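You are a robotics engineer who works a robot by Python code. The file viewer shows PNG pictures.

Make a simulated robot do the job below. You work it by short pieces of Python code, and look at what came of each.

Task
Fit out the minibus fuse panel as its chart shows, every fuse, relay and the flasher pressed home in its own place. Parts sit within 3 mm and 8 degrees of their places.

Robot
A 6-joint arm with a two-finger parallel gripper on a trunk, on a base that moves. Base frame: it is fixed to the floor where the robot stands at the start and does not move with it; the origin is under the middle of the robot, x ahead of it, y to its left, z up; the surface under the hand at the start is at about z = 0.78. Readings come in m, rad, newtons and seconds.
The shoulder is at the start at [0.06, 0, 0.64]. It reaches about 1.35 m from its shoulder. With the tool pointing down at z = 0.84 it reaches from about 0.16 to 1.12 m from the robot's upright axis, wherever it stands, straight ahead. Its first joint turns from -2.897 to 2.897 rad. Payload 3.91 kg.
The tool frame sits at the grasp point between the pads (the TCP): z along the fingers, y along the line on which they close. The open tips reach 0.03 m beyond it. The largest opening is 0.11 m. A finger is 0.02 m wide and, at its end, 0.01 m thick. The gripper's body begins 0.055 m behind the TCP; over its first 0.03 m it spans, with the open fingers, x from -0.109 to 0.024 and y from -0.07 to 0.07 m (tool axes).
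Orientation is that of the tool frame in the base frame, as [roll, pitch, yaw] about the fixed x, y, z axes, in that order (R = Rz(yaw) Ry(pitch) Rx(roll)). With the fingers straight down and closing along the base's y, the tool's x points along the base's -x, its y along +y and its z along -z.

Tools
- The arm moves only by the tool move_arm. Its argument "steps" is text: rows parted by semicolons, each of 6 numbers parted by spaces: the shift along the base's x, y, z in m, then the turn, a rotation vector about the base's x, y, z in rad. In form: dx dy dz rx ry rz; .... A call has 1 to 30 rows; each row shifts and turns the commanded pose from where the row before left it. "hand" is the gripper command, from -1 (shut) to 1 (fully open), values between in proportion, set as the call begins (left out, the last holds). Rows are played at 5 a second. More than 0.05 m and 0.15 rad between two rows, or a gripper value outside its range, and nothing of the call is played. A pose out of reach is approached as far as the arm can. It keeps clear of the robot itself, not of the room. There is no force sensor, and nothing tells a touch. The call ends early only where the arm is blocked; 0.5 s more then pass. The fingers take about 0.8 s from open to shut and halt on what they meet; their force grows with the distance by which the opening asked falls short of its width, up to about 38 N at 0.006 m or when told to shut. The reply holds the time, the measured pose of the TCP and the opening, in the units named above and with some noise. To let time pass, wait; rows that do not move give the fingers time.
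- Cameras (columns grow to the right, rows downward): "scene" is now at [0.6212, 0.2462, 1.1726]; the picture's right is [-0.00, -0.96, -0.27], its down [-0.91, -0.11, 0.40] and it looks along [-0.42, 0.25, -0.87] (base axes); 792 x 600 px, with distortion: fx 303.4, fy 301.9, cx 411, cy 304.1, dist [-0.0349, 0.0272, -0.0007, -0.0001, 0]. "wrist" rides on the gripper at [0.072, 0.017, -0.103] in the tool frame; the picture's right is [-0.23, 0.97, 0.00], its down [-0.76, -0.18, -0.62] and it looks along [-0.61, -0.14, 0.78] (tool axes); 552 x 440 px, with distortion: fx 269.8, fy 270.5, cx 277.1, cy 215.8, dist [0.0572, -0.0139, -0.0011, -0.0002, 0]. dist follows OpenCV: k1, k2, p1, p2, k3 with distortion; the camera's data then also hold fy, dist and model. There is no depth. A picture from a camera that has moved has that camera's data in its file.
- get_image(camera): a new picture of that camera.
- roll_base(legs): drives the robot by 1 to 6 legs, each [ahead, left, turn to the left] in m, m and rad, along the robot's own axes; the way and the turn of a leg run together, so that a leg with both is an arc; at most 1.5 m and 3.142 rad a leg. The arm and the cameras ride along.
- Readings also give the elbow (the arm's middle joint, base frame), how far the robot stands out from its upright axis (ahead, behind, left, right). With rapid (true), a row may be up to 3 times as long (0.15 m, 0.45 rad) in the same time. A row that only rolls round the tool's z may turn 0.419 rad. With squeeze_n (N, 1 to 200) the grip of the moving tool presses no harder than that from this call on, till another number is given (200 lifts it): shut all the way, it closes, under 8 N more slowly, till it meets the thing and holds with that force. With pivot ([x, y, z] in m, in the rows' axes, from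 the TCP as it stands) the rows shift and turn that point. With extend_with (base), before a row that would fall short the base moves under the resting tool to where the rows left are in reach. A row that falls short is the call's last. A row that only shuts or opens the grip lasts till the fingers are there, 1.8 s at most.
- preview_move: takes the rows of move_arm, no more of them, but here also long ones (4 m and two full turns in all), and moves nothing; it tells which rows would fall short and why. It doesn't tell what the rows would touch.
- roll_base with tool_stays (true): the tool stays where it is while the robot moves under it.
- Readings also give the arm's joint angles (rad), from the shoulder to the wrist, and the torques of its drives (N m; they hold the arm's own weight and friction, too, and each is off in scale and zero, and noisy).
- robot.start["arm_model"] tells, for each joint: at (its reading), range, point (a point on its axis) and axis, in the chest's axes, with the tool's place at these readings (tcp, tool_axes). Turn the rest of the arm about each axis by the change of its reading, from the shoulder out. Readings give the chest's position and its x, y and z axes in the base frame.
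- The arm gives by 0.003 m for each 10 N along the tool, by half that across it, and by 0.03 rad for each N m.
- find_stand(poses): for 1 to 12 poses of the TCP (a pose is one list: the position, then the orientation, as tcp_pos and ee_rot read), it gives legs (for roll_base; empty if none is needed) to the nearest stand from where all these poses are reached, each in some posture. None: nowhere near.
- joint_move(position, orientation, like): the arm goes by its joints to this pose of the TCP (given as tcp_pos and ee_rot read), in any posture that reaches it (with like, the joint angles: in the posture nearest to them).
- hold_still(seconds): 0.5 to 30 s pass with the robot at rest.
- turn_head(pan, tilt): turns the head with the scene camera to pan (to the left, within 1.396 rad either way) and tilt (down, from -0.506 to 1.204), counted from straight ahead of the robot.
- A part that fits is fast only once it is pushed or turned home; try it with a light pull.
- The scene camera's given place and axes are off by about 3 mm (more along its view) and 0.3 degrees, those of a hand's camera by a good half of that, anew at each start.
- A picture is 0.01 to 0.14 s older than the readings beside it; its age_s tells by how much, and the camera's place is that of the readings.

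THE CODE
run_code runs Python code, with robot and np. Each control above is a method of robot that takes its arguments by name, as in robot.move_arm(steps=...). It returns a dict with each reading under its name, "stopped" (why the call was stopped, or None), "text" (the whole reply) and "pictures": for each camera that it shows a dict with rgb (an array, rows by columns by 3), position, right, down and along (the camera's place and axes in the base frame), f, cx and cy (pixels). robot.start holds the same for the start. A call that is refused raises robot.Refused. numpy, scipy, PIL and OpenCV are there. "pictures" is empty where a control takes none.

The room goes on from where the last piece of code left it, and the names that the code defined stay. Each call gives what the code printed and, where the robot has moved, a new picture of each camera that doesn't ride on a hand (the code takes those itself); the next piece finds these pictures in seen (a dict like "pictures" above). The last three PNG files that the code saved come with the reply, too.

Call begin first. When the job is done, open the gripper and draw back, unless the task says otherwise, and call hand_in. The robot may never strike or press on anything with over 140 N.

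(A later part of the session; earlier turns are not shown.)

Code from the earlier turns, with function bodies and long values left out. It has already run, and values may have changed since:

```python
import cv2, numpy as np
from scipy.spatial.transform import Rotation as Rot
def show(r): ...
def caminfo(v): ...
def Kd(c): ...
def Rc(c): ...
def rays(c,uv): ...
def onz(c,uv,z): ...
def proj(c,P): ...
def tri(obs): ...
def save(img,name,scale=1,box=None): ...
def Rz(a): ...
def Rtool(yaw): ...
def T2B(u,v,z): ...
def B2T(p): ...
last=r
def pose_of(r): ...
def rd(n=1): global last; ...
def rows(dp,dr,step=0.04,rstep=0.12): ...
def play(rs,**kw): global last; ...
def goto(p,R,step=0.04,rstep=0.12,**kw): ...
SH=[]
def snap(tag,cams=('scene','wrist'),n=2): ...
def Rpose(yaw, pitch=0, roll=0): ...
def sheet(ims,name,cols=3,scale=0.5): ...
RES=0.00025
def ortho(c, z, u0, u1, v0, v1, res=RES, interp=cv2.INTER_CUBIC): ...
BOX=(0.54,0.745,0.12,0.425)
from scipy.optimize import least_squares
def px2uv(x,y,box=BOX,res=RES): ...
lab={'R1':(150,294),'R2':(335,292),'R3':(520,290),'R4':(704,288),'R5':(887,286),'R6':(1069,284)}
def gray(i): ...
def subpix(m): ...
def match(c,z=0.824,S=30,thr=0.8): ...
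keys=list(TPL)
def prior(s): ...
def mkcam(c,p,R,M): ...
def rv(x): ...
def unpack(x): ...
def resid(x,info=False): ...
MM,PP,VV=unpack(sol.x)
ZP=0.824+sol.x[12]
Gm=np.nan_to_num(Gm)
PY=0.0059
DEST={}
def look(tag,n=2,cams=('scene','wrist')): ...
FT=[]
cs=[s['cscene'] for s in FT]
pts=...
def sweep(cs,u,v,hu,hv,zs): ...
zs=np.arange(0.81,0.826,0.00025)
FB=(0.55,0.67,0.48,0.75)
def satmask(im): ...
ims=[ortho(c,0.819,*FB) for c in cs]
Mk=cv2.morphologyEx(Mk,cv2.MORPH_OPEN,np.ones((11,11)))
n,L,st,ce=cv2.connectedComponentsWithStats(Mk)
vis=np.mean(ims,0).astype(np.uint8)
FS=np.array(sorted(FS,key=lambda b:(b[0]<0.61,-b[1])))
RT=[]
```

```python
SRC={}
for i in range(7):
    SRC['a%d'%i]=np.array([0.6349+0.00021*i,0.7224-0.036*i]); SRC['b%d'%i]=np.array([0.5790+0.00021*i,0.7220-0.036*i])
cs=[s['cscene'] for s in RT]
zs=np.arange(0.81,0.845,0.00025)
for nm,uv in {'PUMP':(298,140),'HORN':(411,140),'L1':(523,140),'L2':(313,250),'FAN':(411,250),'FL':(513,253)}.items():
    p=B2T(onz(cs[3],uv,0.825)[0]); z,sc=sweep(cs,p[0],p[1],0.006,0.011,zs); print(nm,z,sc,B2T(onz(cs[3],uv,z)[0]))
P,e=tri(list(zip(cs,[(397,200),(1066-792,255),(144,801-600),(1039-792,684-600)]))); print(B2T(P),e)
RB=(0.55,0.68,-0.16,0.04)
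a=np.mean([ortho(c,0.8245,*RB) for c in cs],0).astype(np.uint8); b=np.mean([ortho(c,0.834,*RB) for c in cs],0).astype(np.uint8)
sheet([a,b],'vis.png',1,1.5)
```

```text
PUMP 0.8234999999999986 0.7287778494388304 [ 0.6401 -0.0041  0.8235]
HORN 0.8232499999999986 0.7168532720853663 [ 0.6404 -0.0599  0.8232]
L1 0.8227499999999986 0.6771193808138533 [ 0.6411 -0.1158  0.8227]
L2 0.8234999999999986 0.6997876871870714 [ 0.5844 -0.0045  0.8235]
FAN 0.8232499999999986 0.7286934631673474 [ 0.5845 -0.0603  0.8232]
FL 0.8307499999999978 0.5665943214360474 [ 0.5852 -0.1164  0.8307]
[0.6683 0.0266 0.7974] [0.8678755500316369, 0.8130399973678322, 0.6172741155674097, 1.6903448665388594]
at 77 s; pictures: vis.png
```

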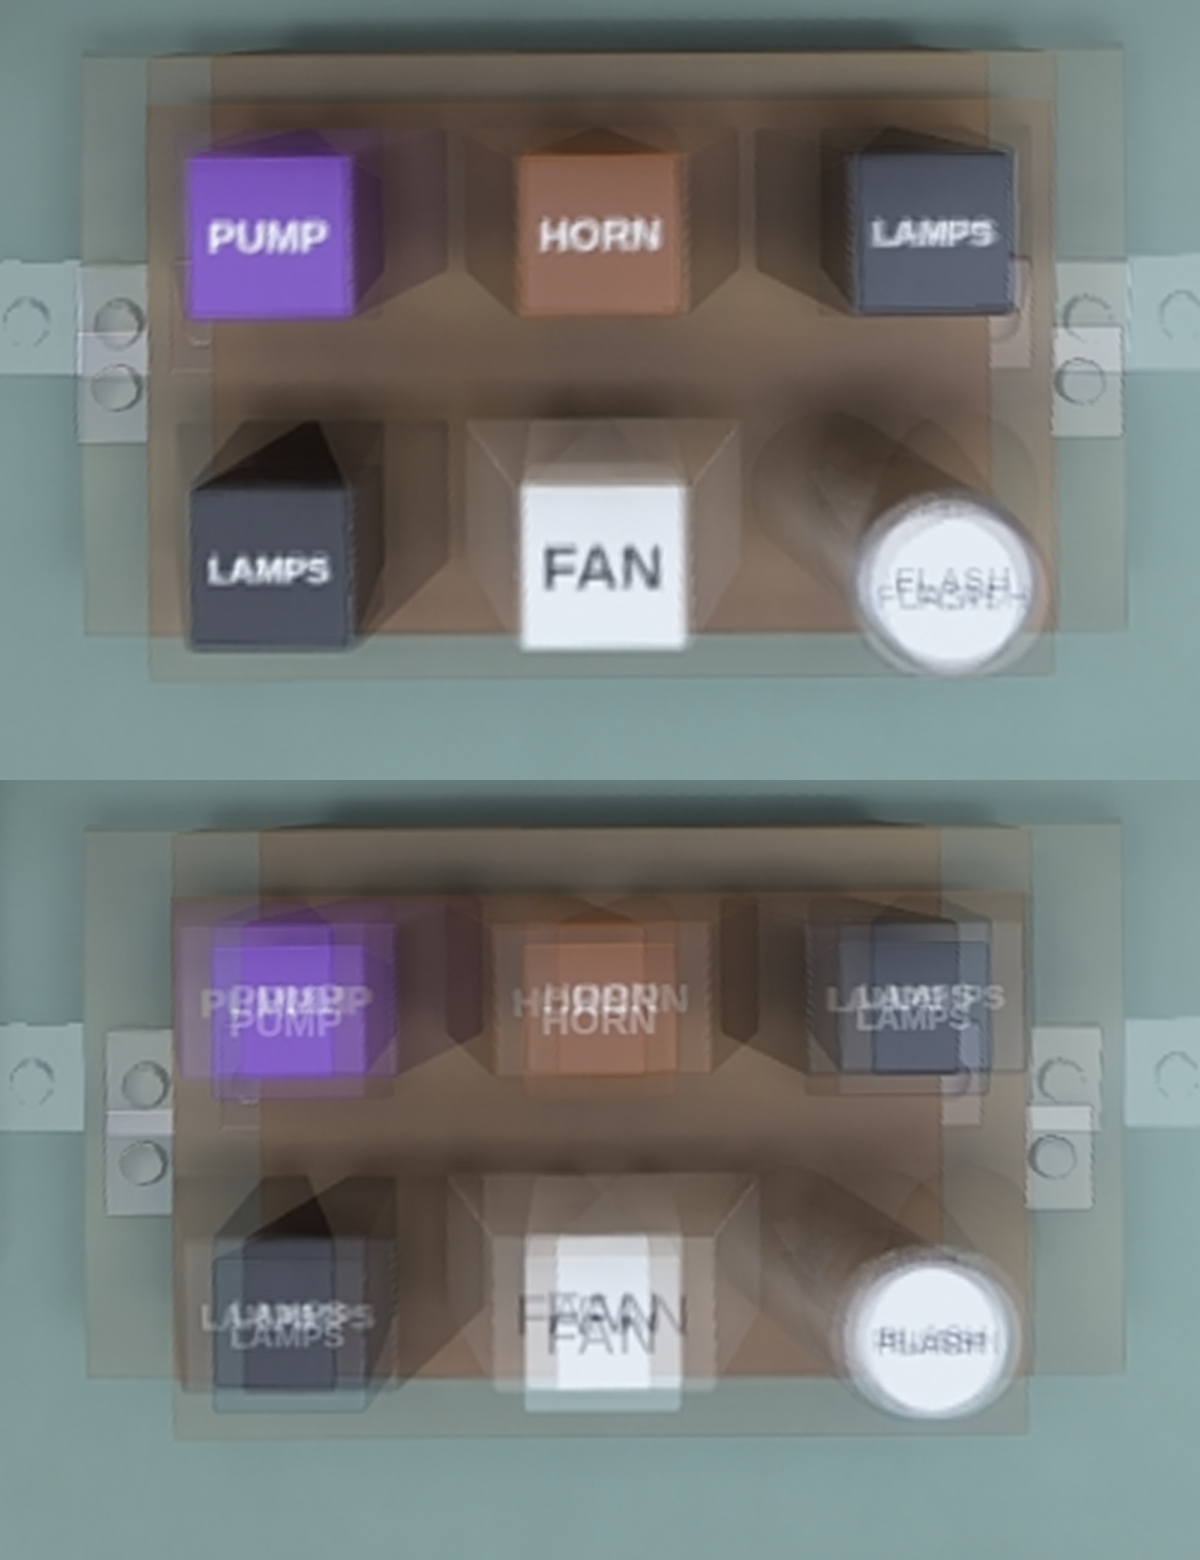

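```python
SRC.update(PUMP=np.array([0.6403,-0.0045]),HORN=np.array([0.6406,-0.0603]),L1=np.array([0.6410,-0.1161]),L2=np.array([0.5843,-0.0048]),FAN=np.array([0.5846,-0.0606]),FL=np.array([0.5850,-0.1165]))
def hand(w,n=1,**kw): return play([np.zeros(6)]*n,hand=float(np.clip(w/0.055-1,-1,1)),**kw)
r=goto(T2B(0.64,0.27,0.95),Rpose(0))
hand(0.02); g1=look('g'); print(g1['open'])
hand(0.0); g2=look('g'); print(g2['open'])
def toolcam(cam,s): return mkcam(s[cam],np.zeros(3),np.eye(3),MM[cam])
def draw(c,segs,col=(255,0,0),sc=3,box=None,img=None):
    im=cv2.resize(c['rgb'],None,fx=sc,fy=sc,interpolation=cv2.INTER_CUBIC) if img is None else img
    for a,b in segs:
        q=(proj(c,np.linspace(a,b,8))+0.5)*sc-0.5
        cv2.polylines(im,[np.round(q*16).astype(np.int32)],False,col,1,cv2.LINE_AA,4)
    return im
def boxsegs(lo,hi,T=lambda p:p):
    S=[]
    for ax in range(3):
        o=[i for i in range(3) if i!=ax]
        for i in(lo,hi):
            for j in(lo,hi):
                a=np.zeros(3);a[o[0]]=i[o[0]];a[o[1]]=j[o[1]];b=a.copy();a[ax]=lo[ax];b[ax]=hi[ax];S.append((T(a),T(b)))
    return S
out=[]
for g in(g1,g2):
    w=g['open']/2; S=boxsegs((-.01,w,0),(.01,w+.01,.03))+boxsegs((-.01,-w-.01,0),(.01,-w,.03))
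    out.append(draw(toolcam('scene',g),S)[340*3:600*3,280*3:540*3]); out.append(draw(toolcam('wrist',g),S,sc=5)[120*5:276*5,200*5:356*5])
sheet(out,'vis.png',2,1)
```

```text
0.0201
0.0
at 84 s; pictures: scene, vis.png
```

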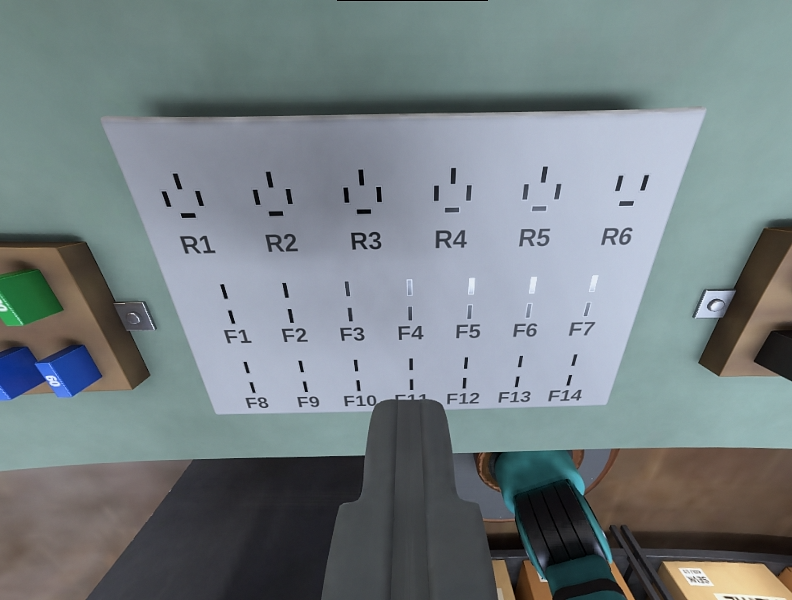

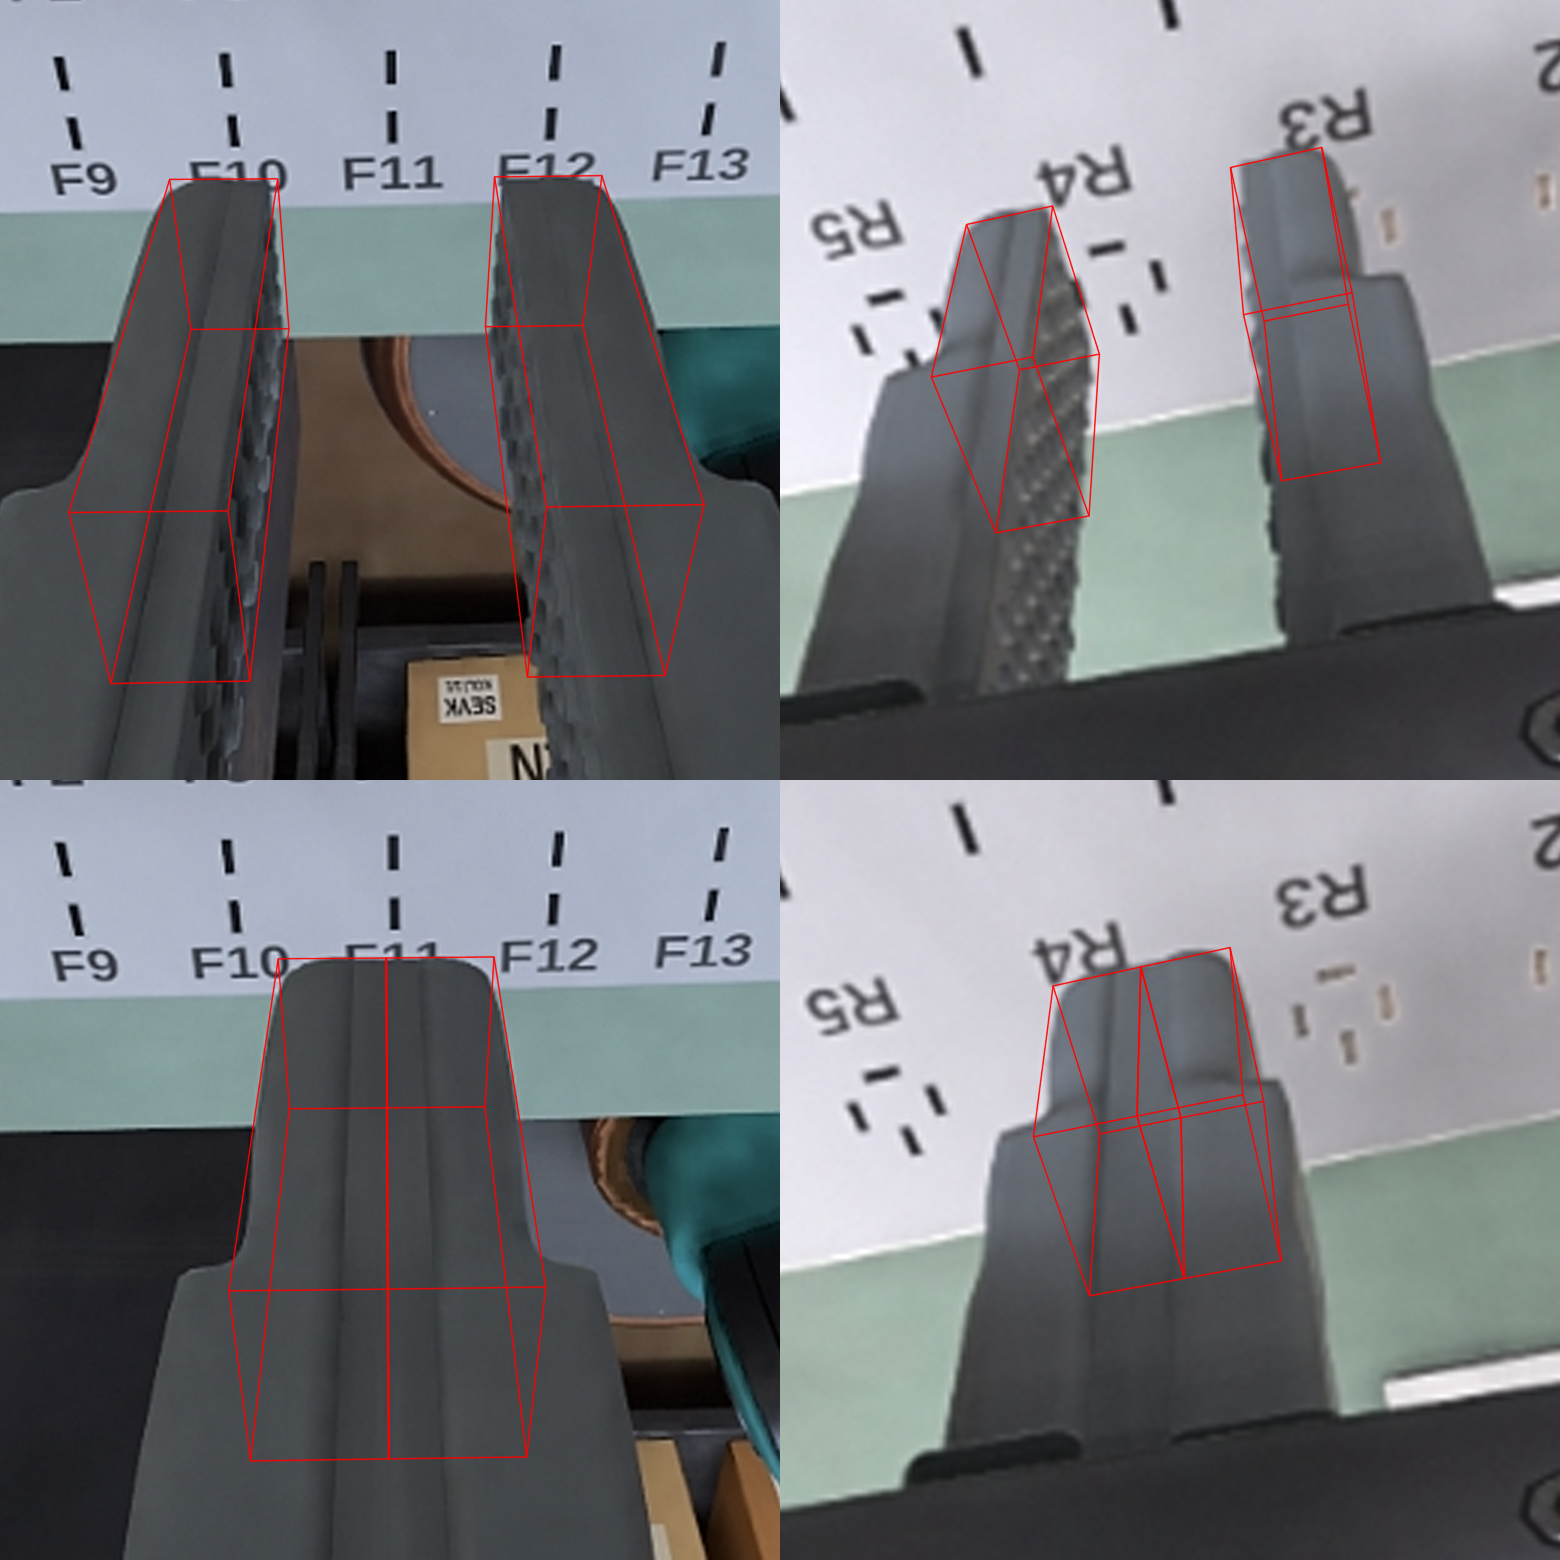

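```python
# templates from the calibrated mosaic; their 3D place is the ortho pixel itself
TPL={k:(Gm[y-25:y+26,x-48:x+49].astype(np.float32),(x,y)) for k,(x,y) in {k:(int(round((BOX[3]-PP[keys.index(k)][1])/RES)),int(round((BOX[1]-PP[keys.index(k)][0])/RES))) for k in lab}.items()}
for i in range(6):
    u,v=DEST['R%d'%(i+1)]; x=int((BOX[3]-v)/RES); y=int((BOX[1]-u)/RES); TPL['S%d'%(i+1)]=(Gm[y-58:y+50,x-52:x+53].astype(np.float32),(x,y))
    TPL['S%d'%(i+1)]=(Gm[y-56:y+57,x-52:x+53].astype(np.float32),(x,y))
for i in range(14):
    u,v=DEST['F%d'%(i+1)]; x=int((BOX[3]-v)/RES); y=int((BOX[1]-u)/RES); TPL['T%d'%(i+1)]=(Gm[y-58:y+59,x-14:x+15].astype(np.float32),(x,y))
F3={k:T2B(*px2uv(*t[1]),ZP) for k,t in TPL.items()}
def vpose(s,verbose=False):
    cams=[c for c in('scene','wrist') if c in s]
    ms={cam:match(mkcam(s[cam],*s['pr'],MM[cam]),ZP,S=14,thr=0.85) for cam in cams}
    def f(v):
        p=s['pr'][0]+v[:3];R=rv(v[3:])@s['pr'][1]; out=[v[:3]/0.0004,v[3:]/0.0008]
        for cam in cams:
            if ms[cam]: out.append((proj(mkcam(s[cam],p,R,MM[cam]),[F3[k] for k in ms[cam]])-np.array(list(ms[cam].values()))).ravel()/0.25)
        return np.concatenate(out)
    so=least_squares(f,np.zeros(6),loss='cauchy',f_scale=2,x_scale=0.001); v=so.x
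    s['pp']=(s['pr'][0]+v[:3],rv(v[3:])@s['pr'][1]); s['nm']=[len(ms[c]) for c in cams]; s['dv']=v
    for cam in cams: s['c'+cam]=mkcam(s[cam],*s['pp'],MM[cam])
    if verbose: print('n',s['nm'],'rms',round(float(np.sqrt(np.mean(so.fun[6:]**2))*0.25),2),'dv',v*1000)
    return s['pp']
def tp(pp,Rref=None):
    Rref=Rpose(PY) if Rref is None else Rref
    return np.r_[B2T(pp[0])*1000,B2T(Rot.from_matrix(pp[1]@Rref.T).as_rotvec())*1000].round(2)
hand(0.02)
r=goto(T2B(0.62,0.27,0.90),Rpose(PY))
s=look('t',1); vpose(s,True); prev=tp(s['pp']); print(prev)
for st_ in [(0,0,0,0,0,0),(0.5,0,0,0,0,0),(0.5,0,0,0,0,0),(0.5,0,0,0,0,0),(-0.5,0,0,0,0,0),(-0.5,0,0,0,0,0),(-0.5,0,0,0,0,0),(0,0.5,0,0,0,0),(0,0.5,0,0,0,0),(0,0.5,0,0,0,0),(0,-0.5,0,0,0,0),(0,-0.5,0,0,0,0),(0,-0.5,0,0,0,0),(0,0,-5,0,0,0),(0,0,-5,0,0,0),(0,0,5,0,0,0),(0,0,5,0,0,0),(0,0,0,0,0,5),(0,0,0,0,0,5),(0,0,0,0,0,-5),(0,0,0,0,0,-5)]:
    a=np.array(st_)/1000; play([np.r_[T2B(*a[:3]),T2B(*a[3:])]]); s=look('t',1); vpose(s); cur=tp(s['pp']); print(st_,cur-prev,(s['dv']*1000).round(2),s['nm']); prev=cur
```

```text
n [32, 30] rms 0.18 dv [-0.3427  0.3165 -0.3605 -0.0493  0.4599 -0.4307]
[618.38 269.72 899.19   2.11  -1.79   2.17]
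(0, 0, 0, 0, 0, 0) [ 0.02 -0.02  0.03 -0.04  0.04 -0.05] [-0.31  0.33 -0.36 -0.07  0.45 -0.46] [32, 30]
(0.5, 0, 0, 0, 0, 0) [ 1.15  0.56  0.56  0.09  0.34 -0.05] [ 0.82  0.32  0.1  -0.35 -0.22 -0.16] [32, 29]
(0.5, 0, 0, 0, 0, 0) [-0.01  0.   -0.03  0.    0.02  0.02] [ 0.82  0.32  0.13 -0.35 -0.21 -0.13] [32, 29]
(0.5, 0, 0, 0, 0, 0) [ 1.19  0.15  0.08 -0.05  0.04  0.05] [-0.28 -0.22 -0.18 -0.28 -0.16 -0.43] [32, 29]
(-0.5, 0, 0, 0, 0, 0) [-0.01 -0.03 -0.01 -0.01 -0.01 -0.03] [-0.28 -0.2  -0.21 -0.29 -0.17 -0.43] [32, 29]
(-0.5, 0, 0, 0, 0, 0) [-0.89 -0.46 -0.45  0.03 -0.36 -0.01] [-0.04  0.71 -0.28 -0.25  0.31 -0.25] [32, 29]
(-0.5, 0, 0, 0, 0, 0) [-0.87  0.55  0.53 -0.06  0.13 -0.01] [-0.35 -0.27  0.07 -0.32  0.31 -0.59] [32, 29]
(0, 0.5, 0, 0, 0, 0) [ 0.01  0.    0.01  0.02 -0.03  0.02] [-0.34 -0.26  0.08 -0.32  0.3  -0.58] [32, 29]
(0, 0.5, 0, 0, 0, 0) [ 0.23  1.01  0.08  0.01  0.2  -0.03] [ 0.06 -0.41 -0.05 -0.29 -0.02 -0.61] [32, 29]
(0, 0.5, 0, 0, 0, 0) [ 0.   -0.01  0.02  0.01 -0.02  0.  ] [ 0.06 -0.42 -0.03 -0.27 -0.04 -0.61] [32, 29]
(0, -0.5, 0, 0, 0, 0) [ 0.01  0.    0.    0.    0.   -0.01] [ 0.07 -0.41 -0.03 -0.27 -0.04 -0.62] [32, 29]
(0, -0.5, 0, 0, 0, 0) [ 0.13 -0.47 -0.49  0.03  0.02  0.02] [ 0.07  0.39  0.62 -0.25 -0.02 -0.6 ] [32, 29]
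(0, -0.5, 0, 0, 0, 0) [-0.01  0.01  0.02 -0.02 -0.01  0.01] [ 0.08  0.4   0.62 -0.27 -0.02 -0.59] [32, 29]
(0, 0, -5, 0, 0, 0) [ 0.12 -0.45 -4.48  0.05 -0.25  0.  ] [-0.77  0.21  0.02 -0.57  0.31 -0.6 ] [32, 29]
(0, 0, -5, 0, 0, 0) [ 0.13  0.64 -5.04 -0.05  0.35 -0.06] [ 0.16 -0.44 -0.38 -0.36  0.06 -0.73] [31, 29]
(0, 0, 5, 0, 0, 0) [-0.75 -0.96  5.52  0.28 -0.44  0.11] [ 0.07  0.16  0.66 -0.95 -0.01 -0.39] [32, 29]
(0, 0, 5, 0, 0, 0) [ 0.34  0.08  4.62 -0.31  0.42 -0.09] [-0.06  0.01 -0.12 -0.14 -0.18 -0.49] [32, 29]
(0, 0, 0, 0, 0, 5) [ 0.28  0.06  0.07 -0.77  1.25  8.83] [ 0.35  0.24 -0.14  0.36 -0.17 -0.2 ] [32, 30]
(0, 0, 0, 0, 0, 5) [-0.01 -0.01  0.    0.05  0.   -0.03] [ 0.34  0.28 -0.14  0.41 -0.16 -0.23] [32, 30]
(0, 0, 0, 0, 0, -5) [ 0.    0.01 -0.01 -0.03  0.02 -0.01] [ 0.34  0.24 -0.14  0.37 -0.16 -0.23] [32, 30]
(0, 0, 0, 0, 0, -5) [-0.73  0.02  0.07 -0.47  1.18 -8.72] [ 0.04  0.03 -0.07 -0.41 -0.17  0.81] [32, 30]
at 106 s; pictures: scene
```

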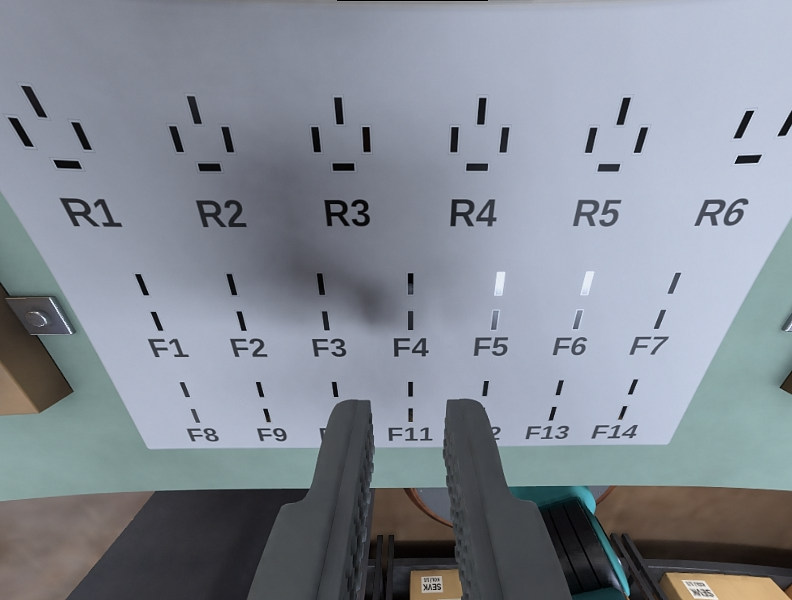

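```python
CMD=[T2B(0.6192,0.2699,0.8997), Rot.from_rotvec(T2B(0.0012,0.0,0.002)).as_matrix()@Rpose(PY)]
def mv(p=None,R=None,step=0.04,rstep=0.12,free=True,**kw):
    p=CMD[0] if p is None else np.array(p,float); R=CMD[1] if R is None else R
    dp=p-CMD[0]; dr=Rot.from_matrix(R@CMD[1].T).as_rotvec()
    r=play(rows(dp,dr,step,rstep),**kw); CMD[0]=p.copy(); CMD[1]=R.copy()
    pm,Rm=pose_of(r)
    if r['stopped']: 
        print(r['text']); CMD[0],CMD[1]=pm,Rm; raise RuntimeError('stopped')
    if free and np.linalg.norm(dp)>0.01 and np.linalg.norm(pm-p)<0.003:
        CMD[0]=CMD[0]+0.15*(pm-CMD[0]); CMD[1]=rv(0.15*Rot.from_matrix(Rm@CMD[1].T).as_rotvec())@CMD[1]
    return r
def mvT(u,v,z,R=None,**kw): return mv(T2B(u,v,z),Rpose(PY) if R is None else R,**kw)
def state(): return tp(pose_of(last)),tp(CMD),last['opening']
u,v=SRC['b2']
mvT(u,v,0.90); print(state())
mvT(u,v,0.858); print(state())
s=look('pre',1); 
def overlay(s,segs,name='vis.png',tool=False):
    a=draw(toolcam('scene',s) if tool else s['cscene'],segs,sc=4)[290*4:510*4,310*4:510*4]; b=draw(toolcam('wrist',s) if tool else s['cwrist'],segs,sc=6)[90*6:237*6,205*6:338*6]
    sheet([a,b],name,2,1)
Tb=lambda p:T2B(*p)
overlay(s,boxsegs((u-.0146,v-.0045,.797),(u+.0146,v+.0045,.819),Tb))
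```

```text
(array([579.69, 649.95, 900.  ,  -0.6 ,   1.  ,   0.81]), array([579.46, 649.99, 900.  ,  -0.09,   0.15,   0.12]), 0.02)
(array([581.49, 650.61, 858.8 ,   1.59,   1.01,   0.81]), array([579.73, 650.09, 858.12,   0.24,   0.15,   0.12]), 0.02)
at 110 s; pictures: scene, vis.png
```

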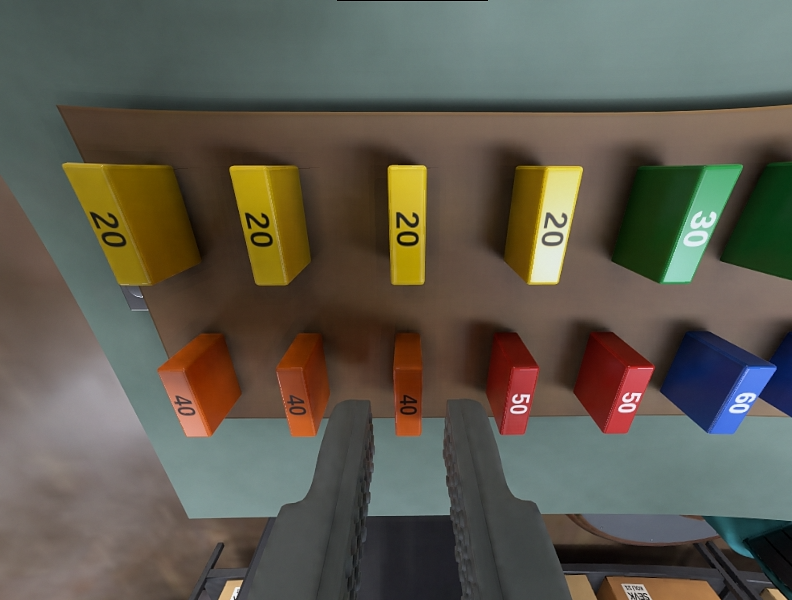

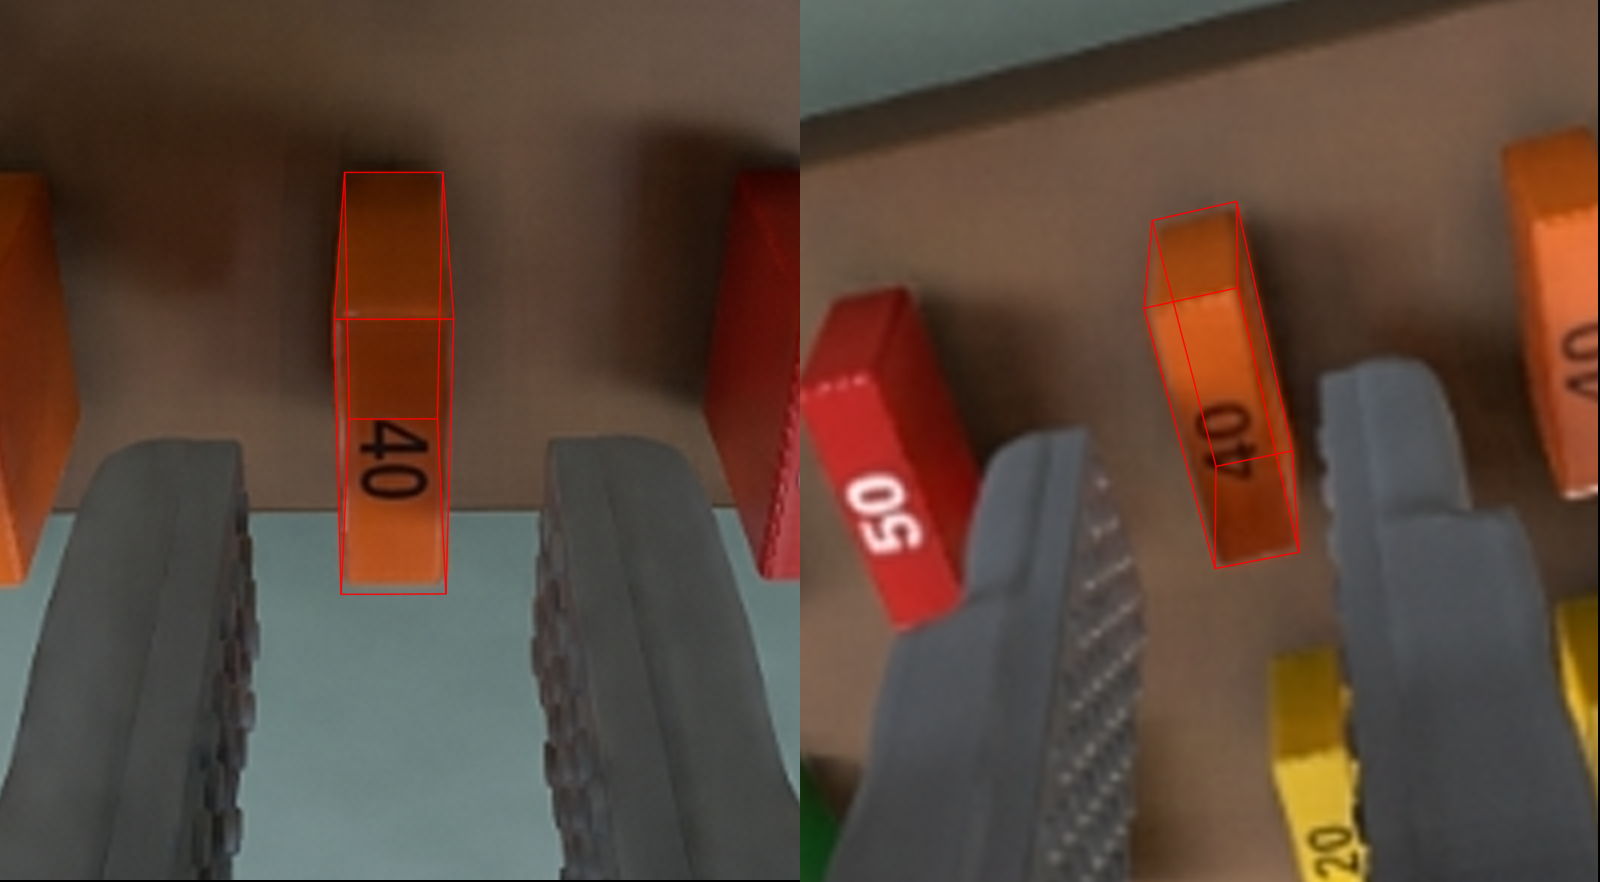

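```python
mvT(u,v,0.833,step=0.01); print(state())
s0=look('down',1)
hand(0.0); print(state(), last['joint torques'])
s1=look('grip',1)
mvT(u,v,0.840,step=0.004,free=False); print(state(), last['joint torques'])
mvT(u,v,0.858,step=0.006,free=False); print(state(), last['joint torques'])
mvT(u,v,0.89); print(state())
s2=look('held',1)
overlay(s2,boxsegs((-.0145,-.0045,.014),(.0145,.0045,.036)),tool=True)
```

```text
(array([580.23, 649.98, 832.4 ,   1.59,   1.01,   0.81]), array([579.54, 650.  , 832.91,   0.24,   0.15,   0.12]), 0.02)
(array([580.19, 650.52, 832.9 ,  -0.6 ,   1.  ,   0.81]), array([579.54, 650.  , 832.91,   0.24,   0.15,   0.12]), 0.0076) [-0.61, -33.12, 0.73, -21.32, -0.17, -0.04, 0.06]
(array([579.47, 649.6 , 839.4 ,  -0.61,   2.  ,   0.81]), array([579.42, 650.  , 840.  ,   0.  ,   0.  ,   0.  ]), 0.0076) [-0.64, -33.72, 0.69, -22.26, -0.25, 0.14, 0.13]
(array([579.28, 649.98, 857.8 ,  -0.6 ,   1.  ,   0.81]), array([579.42, 650.  , 858.  ,   0.  ,   0.  ,   0.  ]), 0.0076) [-0.25, -32.9, 1.0, -22.02, -0.04, 0.21, -0.04]
(array([579.94, 650.39, 888.8 ,  -0.61,   2.  ,   0.81]), array([579.5 , 650.06, 889.82,  -0.09,   0.3 ,   0.12]), 0.0076)
at 115 s; pictures: scene, vis.png
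```

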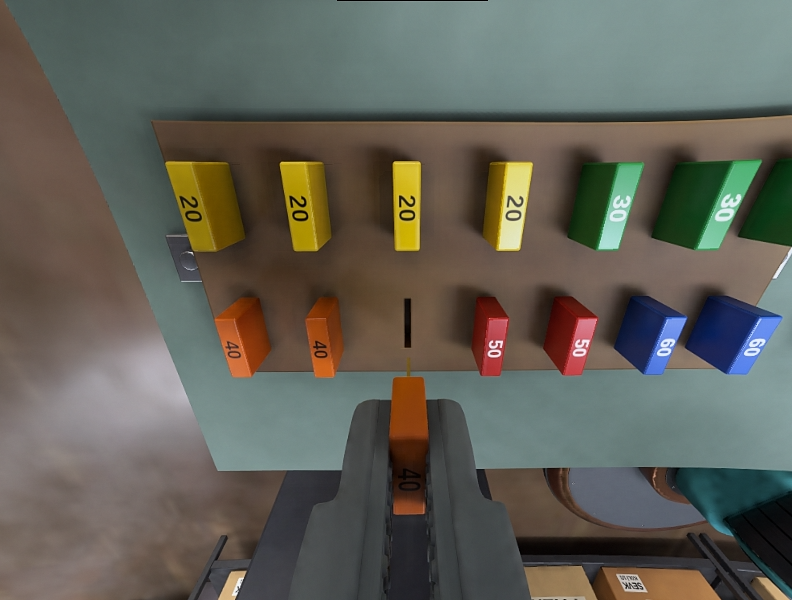

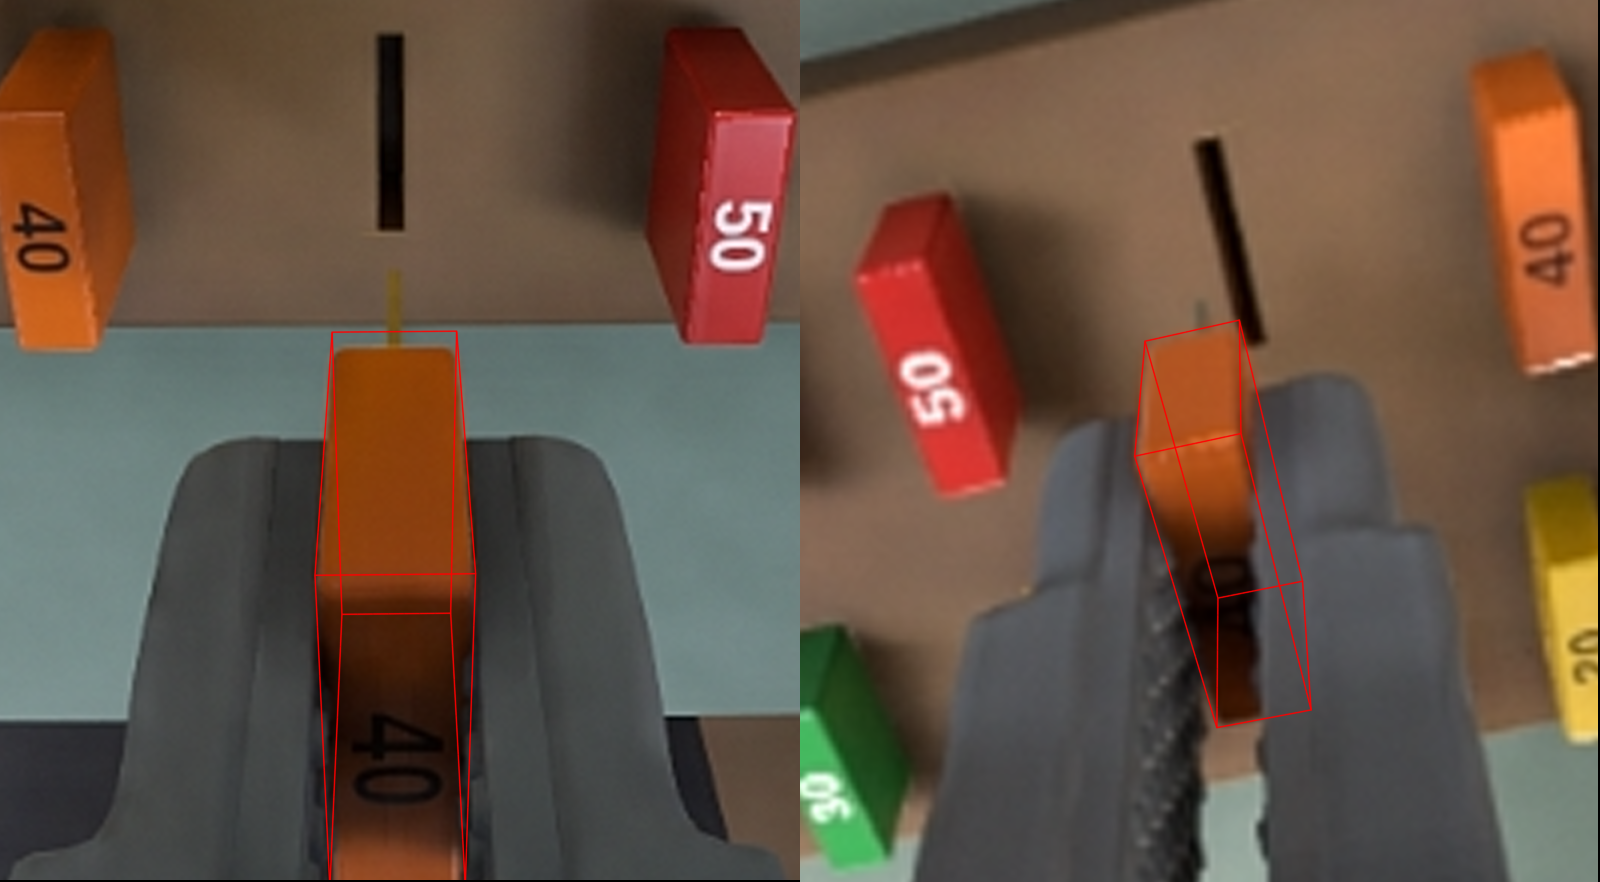

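```python
from scipy.ndimage import map_coordinates, gaussian_filter1d
def edge(c,a,b,W=6,sig=0.7):
    # offset (px) of strongest colour edge from projected segment a-b, along image normal; returns mid pixel
    q=proj(c,np.linspace(a,b,15)); t=q[-1]-q[0]; t/=np.linalg.norm(t); n=np.array([-t[1],t[0]])
    ds=np.arange(-W-2,W+2.01,0.1); pts=q[:,None,:]+ds[None,:,None]*n
    im=np.sqrt(c['rgb'].astype(float))
    pr=np.stack([map_coordinates(im[...,k],[pts[...,1],pts[...,0]],order=1).mean(0) for k in range(3)],-1)
    g=np.linalg.norm(gaussian_filter1d(pr,sig*10,axis=0,order=1),axis=1)*10
    w=np.exp(-0.5*(ds/(W*0.9))**2); w[abs(ds)>W]=0
    i=np.argmax(g*w); 
    while 0<i<len(g)-1 and (g[i+1]>g[i] or g[i-1]>g[i]): i+= 1 if g[i+1]>g[i] else -1
    return q[7]+ds[i]*n,n,g[i]
def inhand(s,L,H,wy,z0,ins0=0.0003,ys=(0,0,0,0),verbose=True):
    # box length L (tool x), height H, bottom at tool z0; returns cx, zbottom
    cs_,cw=toolcam('scene',s),toolcam('wrist',s)
    E=[(cs_,-1,1),(cs_,1,-1),(cw,1,1),(cw,-1,-1)]
    def corner(x,sx,sz,y): return np.array([x[0]+sx*(L/2-x[2]),y,x[1]-H/2+sz*(H/2-x[2])])
    x=np.array([0,z0,ins0])
    for it in range(2):
        ms=[edge(c,corner(x,sx,sz,y0-wy),corner(x,sx,sz,y0+wy),W=7 if it==0 else 3) for (c,sx,sz),y0 in zip(E,ys)]
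        f=lambda x:np.r_[[ (proj(c,corner(x,sx,sz,y0))[0]-m[0])@m[1]/0.3 for (c,sx,sz),m,y0 in zip(E,ms,ys)],(x[2]-ins0)/0.0002]
        so=least_squares(f,x,x_scale=0.001,loss='soft_l1'); x=so.x
    if verbose: print('inhand',x*1000,'res px',(so.fun[:4]*0.3).round(2),'str',[round(m[2],2) for m in ms])
    return x,so.fun[:4]*0.3
FY=(0,0,0,-0.0018)
x,_=inhand(s2,0.029,0.022,0.0015,0.036,ys=FY)
x,_=inhand(s1,0.029,0.022,0.0015,0.036,ys=FY)
du,dv=DEST['F8']
mvT(du,dv,0.89); mvT(du,dv,0.876,step=0.01)
s3=look('hov',1); vpose(s3,True); print(tp(s3['pp']),state())
x,_=inhand(s3,0.029,0.022,0.0015,0.036,ys=FY)
def fusesegs(x): return boxsegs((x[0]-.0145,-.0045,x[1]-.022),(x[0]+.0145,.0045,x[1]))+boxsegs((x[0]-.0124,-.0004,x[1]),(x[0]-.0044,.0004,x[1]+.0127))+boxsegs((x[0]+.0044,-.0004,x[1]),(x[0]+.0124,.0004,x[1]+.0127))
overlay(s3,fusesegs(x),tool=True); overlay(s3,[],'raw.png',tool=True)
```

```text
inhand [ 0.3907 35.0974  0.2706] res px [-0.06  0.05 -0.09  0.14] str [np.float64(2.73), np.float64(2.78), np.float64(1.04), np.float64(3.83)]
inhand [ 0.336  35.2457  0.2766] res px [-0.08  0.08 -0.14  0.25] str [np.float64(1.19), np.float64(2.17), np.float64(1.57), np.float64(2.73)]
n [13, 19] rms 0.13 dv [-0.1627  0.5339 -0.088   0.2148 -0.0102  0.3426]
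[581.22 378.   875.52   0.11   1.97   1.73] (array([581.43, 377.83, 875.8 ,  -0.6 ,   1.  ,   0.81]), array([581.18, 377.61, 876.02,  -0.09,   0.3 ,   0.12]), 0.0076)
inhand [ 0.3645 35.1223  0.2805] res px [-0.07  0.06 -0.11  0.18] str [np.float64(1.98), np.float64(2.09), np.float64(1.72), np.float64(5.28)]
at 119 s; pictures: scene, vis.png, raw.png
```

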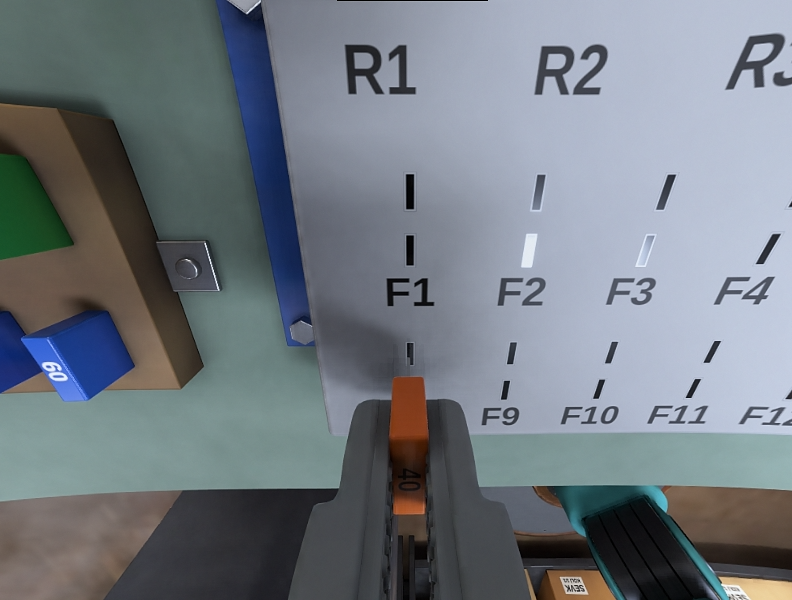

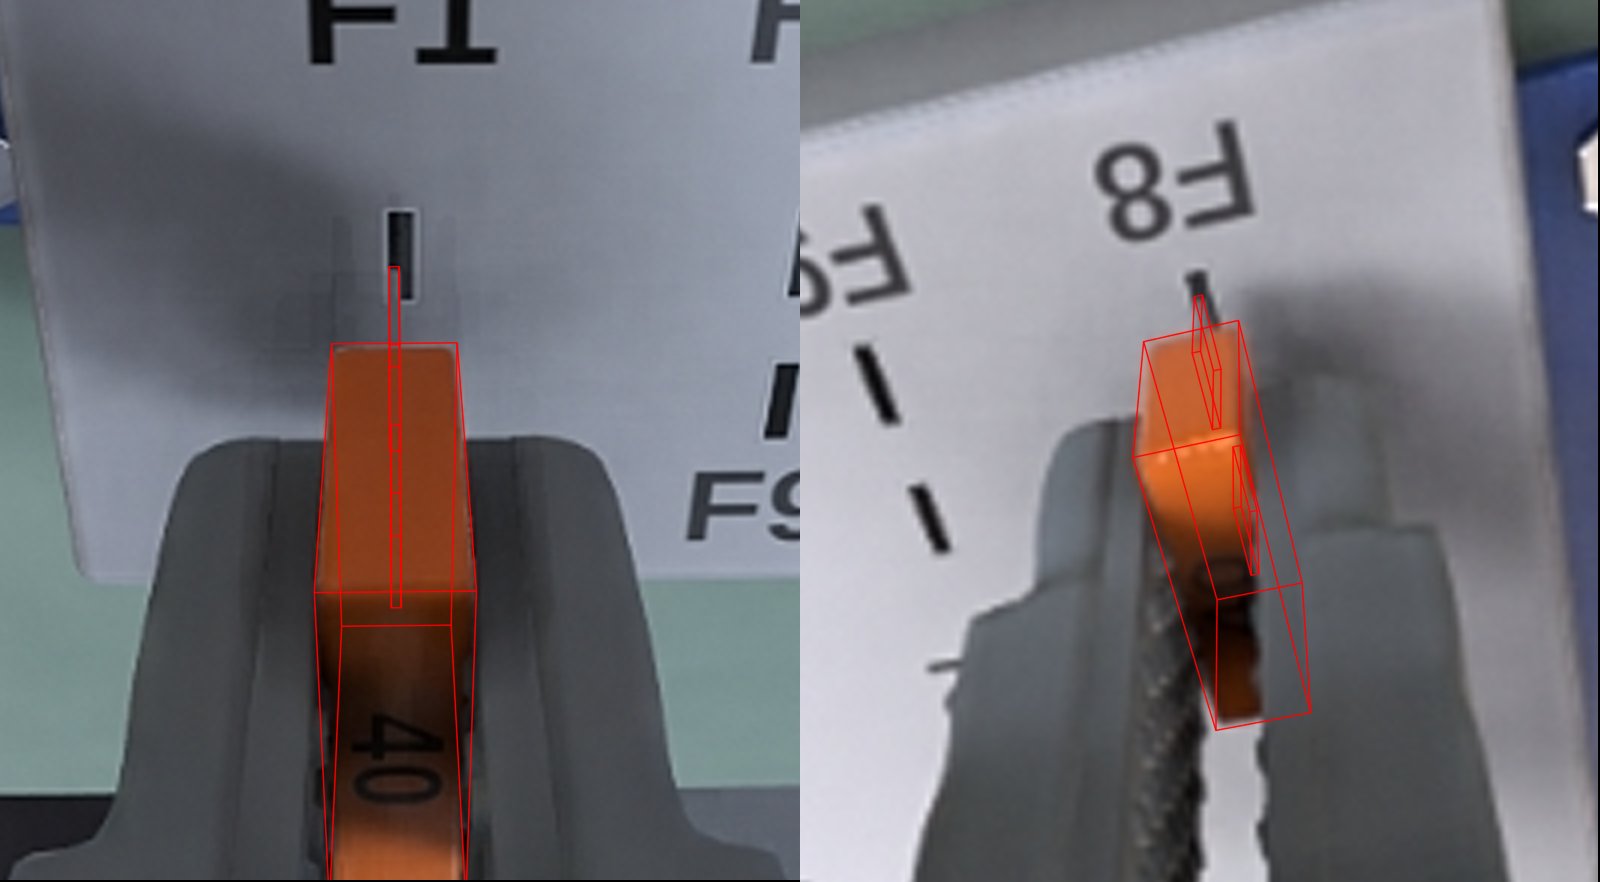

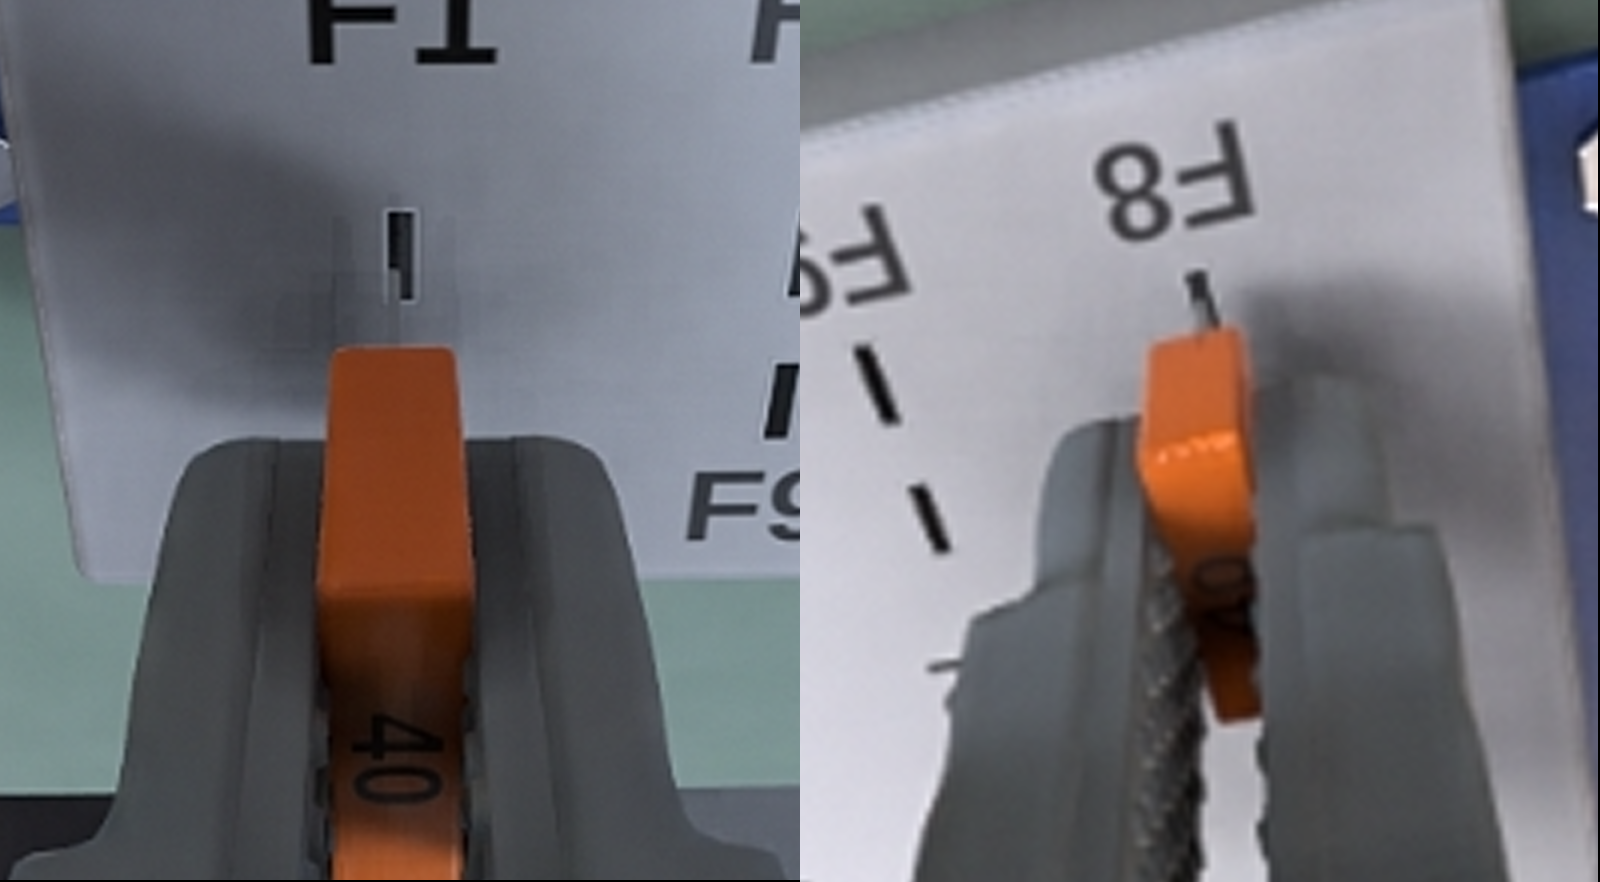

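```python
def perr(s,x,dest,bl):
    p,R=s['pp']; t=B2T(p+R@np.array([x[0],0,x[1]+bl])); return np.r_[t[:2]-dest,t[2]-bl-ZP]
def shift(du,dv,dz,**kw): return mv(CMD[0]+T2B(du,dv,dz),free=False,**kw)
def see(tag='v'):
    s=look(tag,1); vpose(s); 
    if len(SH)>60: del SH[20:-20]
    return s
def servo(x,dest,bl,gap=0.002,tol=0.00035,n=8):
    for i in range(n):
        s=see(); e=perr(s,x,dest,bl); ez=e[2]-bl-gap
        print(' servo',(e*1000).round(2),tp(s['pp'])[3:],s['nm'])
        if max(abs(e[:2]))<tol and abs(ez)<0.001: break
        g=0.8 if i==0 else 0.6
        shift(-g*e[0],-g*e[1],-ez*(1 if abs(ez)>0.001 else 0.5),step=0.005)
    return s,e
dest=DEST['F8']; s,e=servo(x,dest,0.0127)
def rep(s,x,dest,bl):
    print('err',(perr(s,x,dest,bl)*1000).round(2),'lag',(B2T(s['pp'][0]-CMD[0])*1000).round(2),'rot',tp(s['pp'])[3:],'open',last['opening'],'tq',last['joint torques'])
for k in range(3):
    shift(0,0,-0.003,step=0.002); s=see(); rep(s,x,dest,0.0127)
inhand(s,0.029,0.022,0.0015,0.036,ys=FY)
overlay(s,[],'raw.png',tool=True)
```

```text
servo [-0.42  0.53 -6.08] [0.19 1.93 1.75] [13, 19]
 servo [-0.63  0.41 14.68] [0.13 1.86 1.79] [18, 24]
 servo [-0.49 -0.07 15.16] [0.15 1.79 1.79] [18, 24]
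 servo [ 0.7  -0.04 15.02] [0.08 1.93 1.76] [18, 24]
 servo [ 0.03  0.04 14.99] [0.14 1.97 1.81] [18, 24]
err [ 0.39  0.08 11.84] lag [0.26 0.58 0.08] rot [0.19 1.8  1.75] open 0.0076 tq [-0.16, -20.24, 1.15, -21.46, -0.15, 0.18, 0.02]
err [-0.11 -0.3   9.17] lag [-0.24  0.21  0.4 ] rot [0.14 1.77 1.74] open 0.0076 tq [-0.13, -20.16, 0.61, -21.26, -0.13, 0.03, 0.12]
err [ 0.19 -0.25  5.94] lag [0.05 0.25 0.18] rot [0.21 1.64 1.9 ] open 0.0076 tq [-0.12, -20.39, 1.23, -21.62, -0.13, 0.04, 0.05]
inhand [ 0.368  35.1427  0.2723] res px [-0.07  0.07 -0.12  0.21] str [np.float64(2.67), np.float64(2.08), np.float64(2.0), np.float64(5.8)]
at 128 s; pictures: scene, raw.png
```

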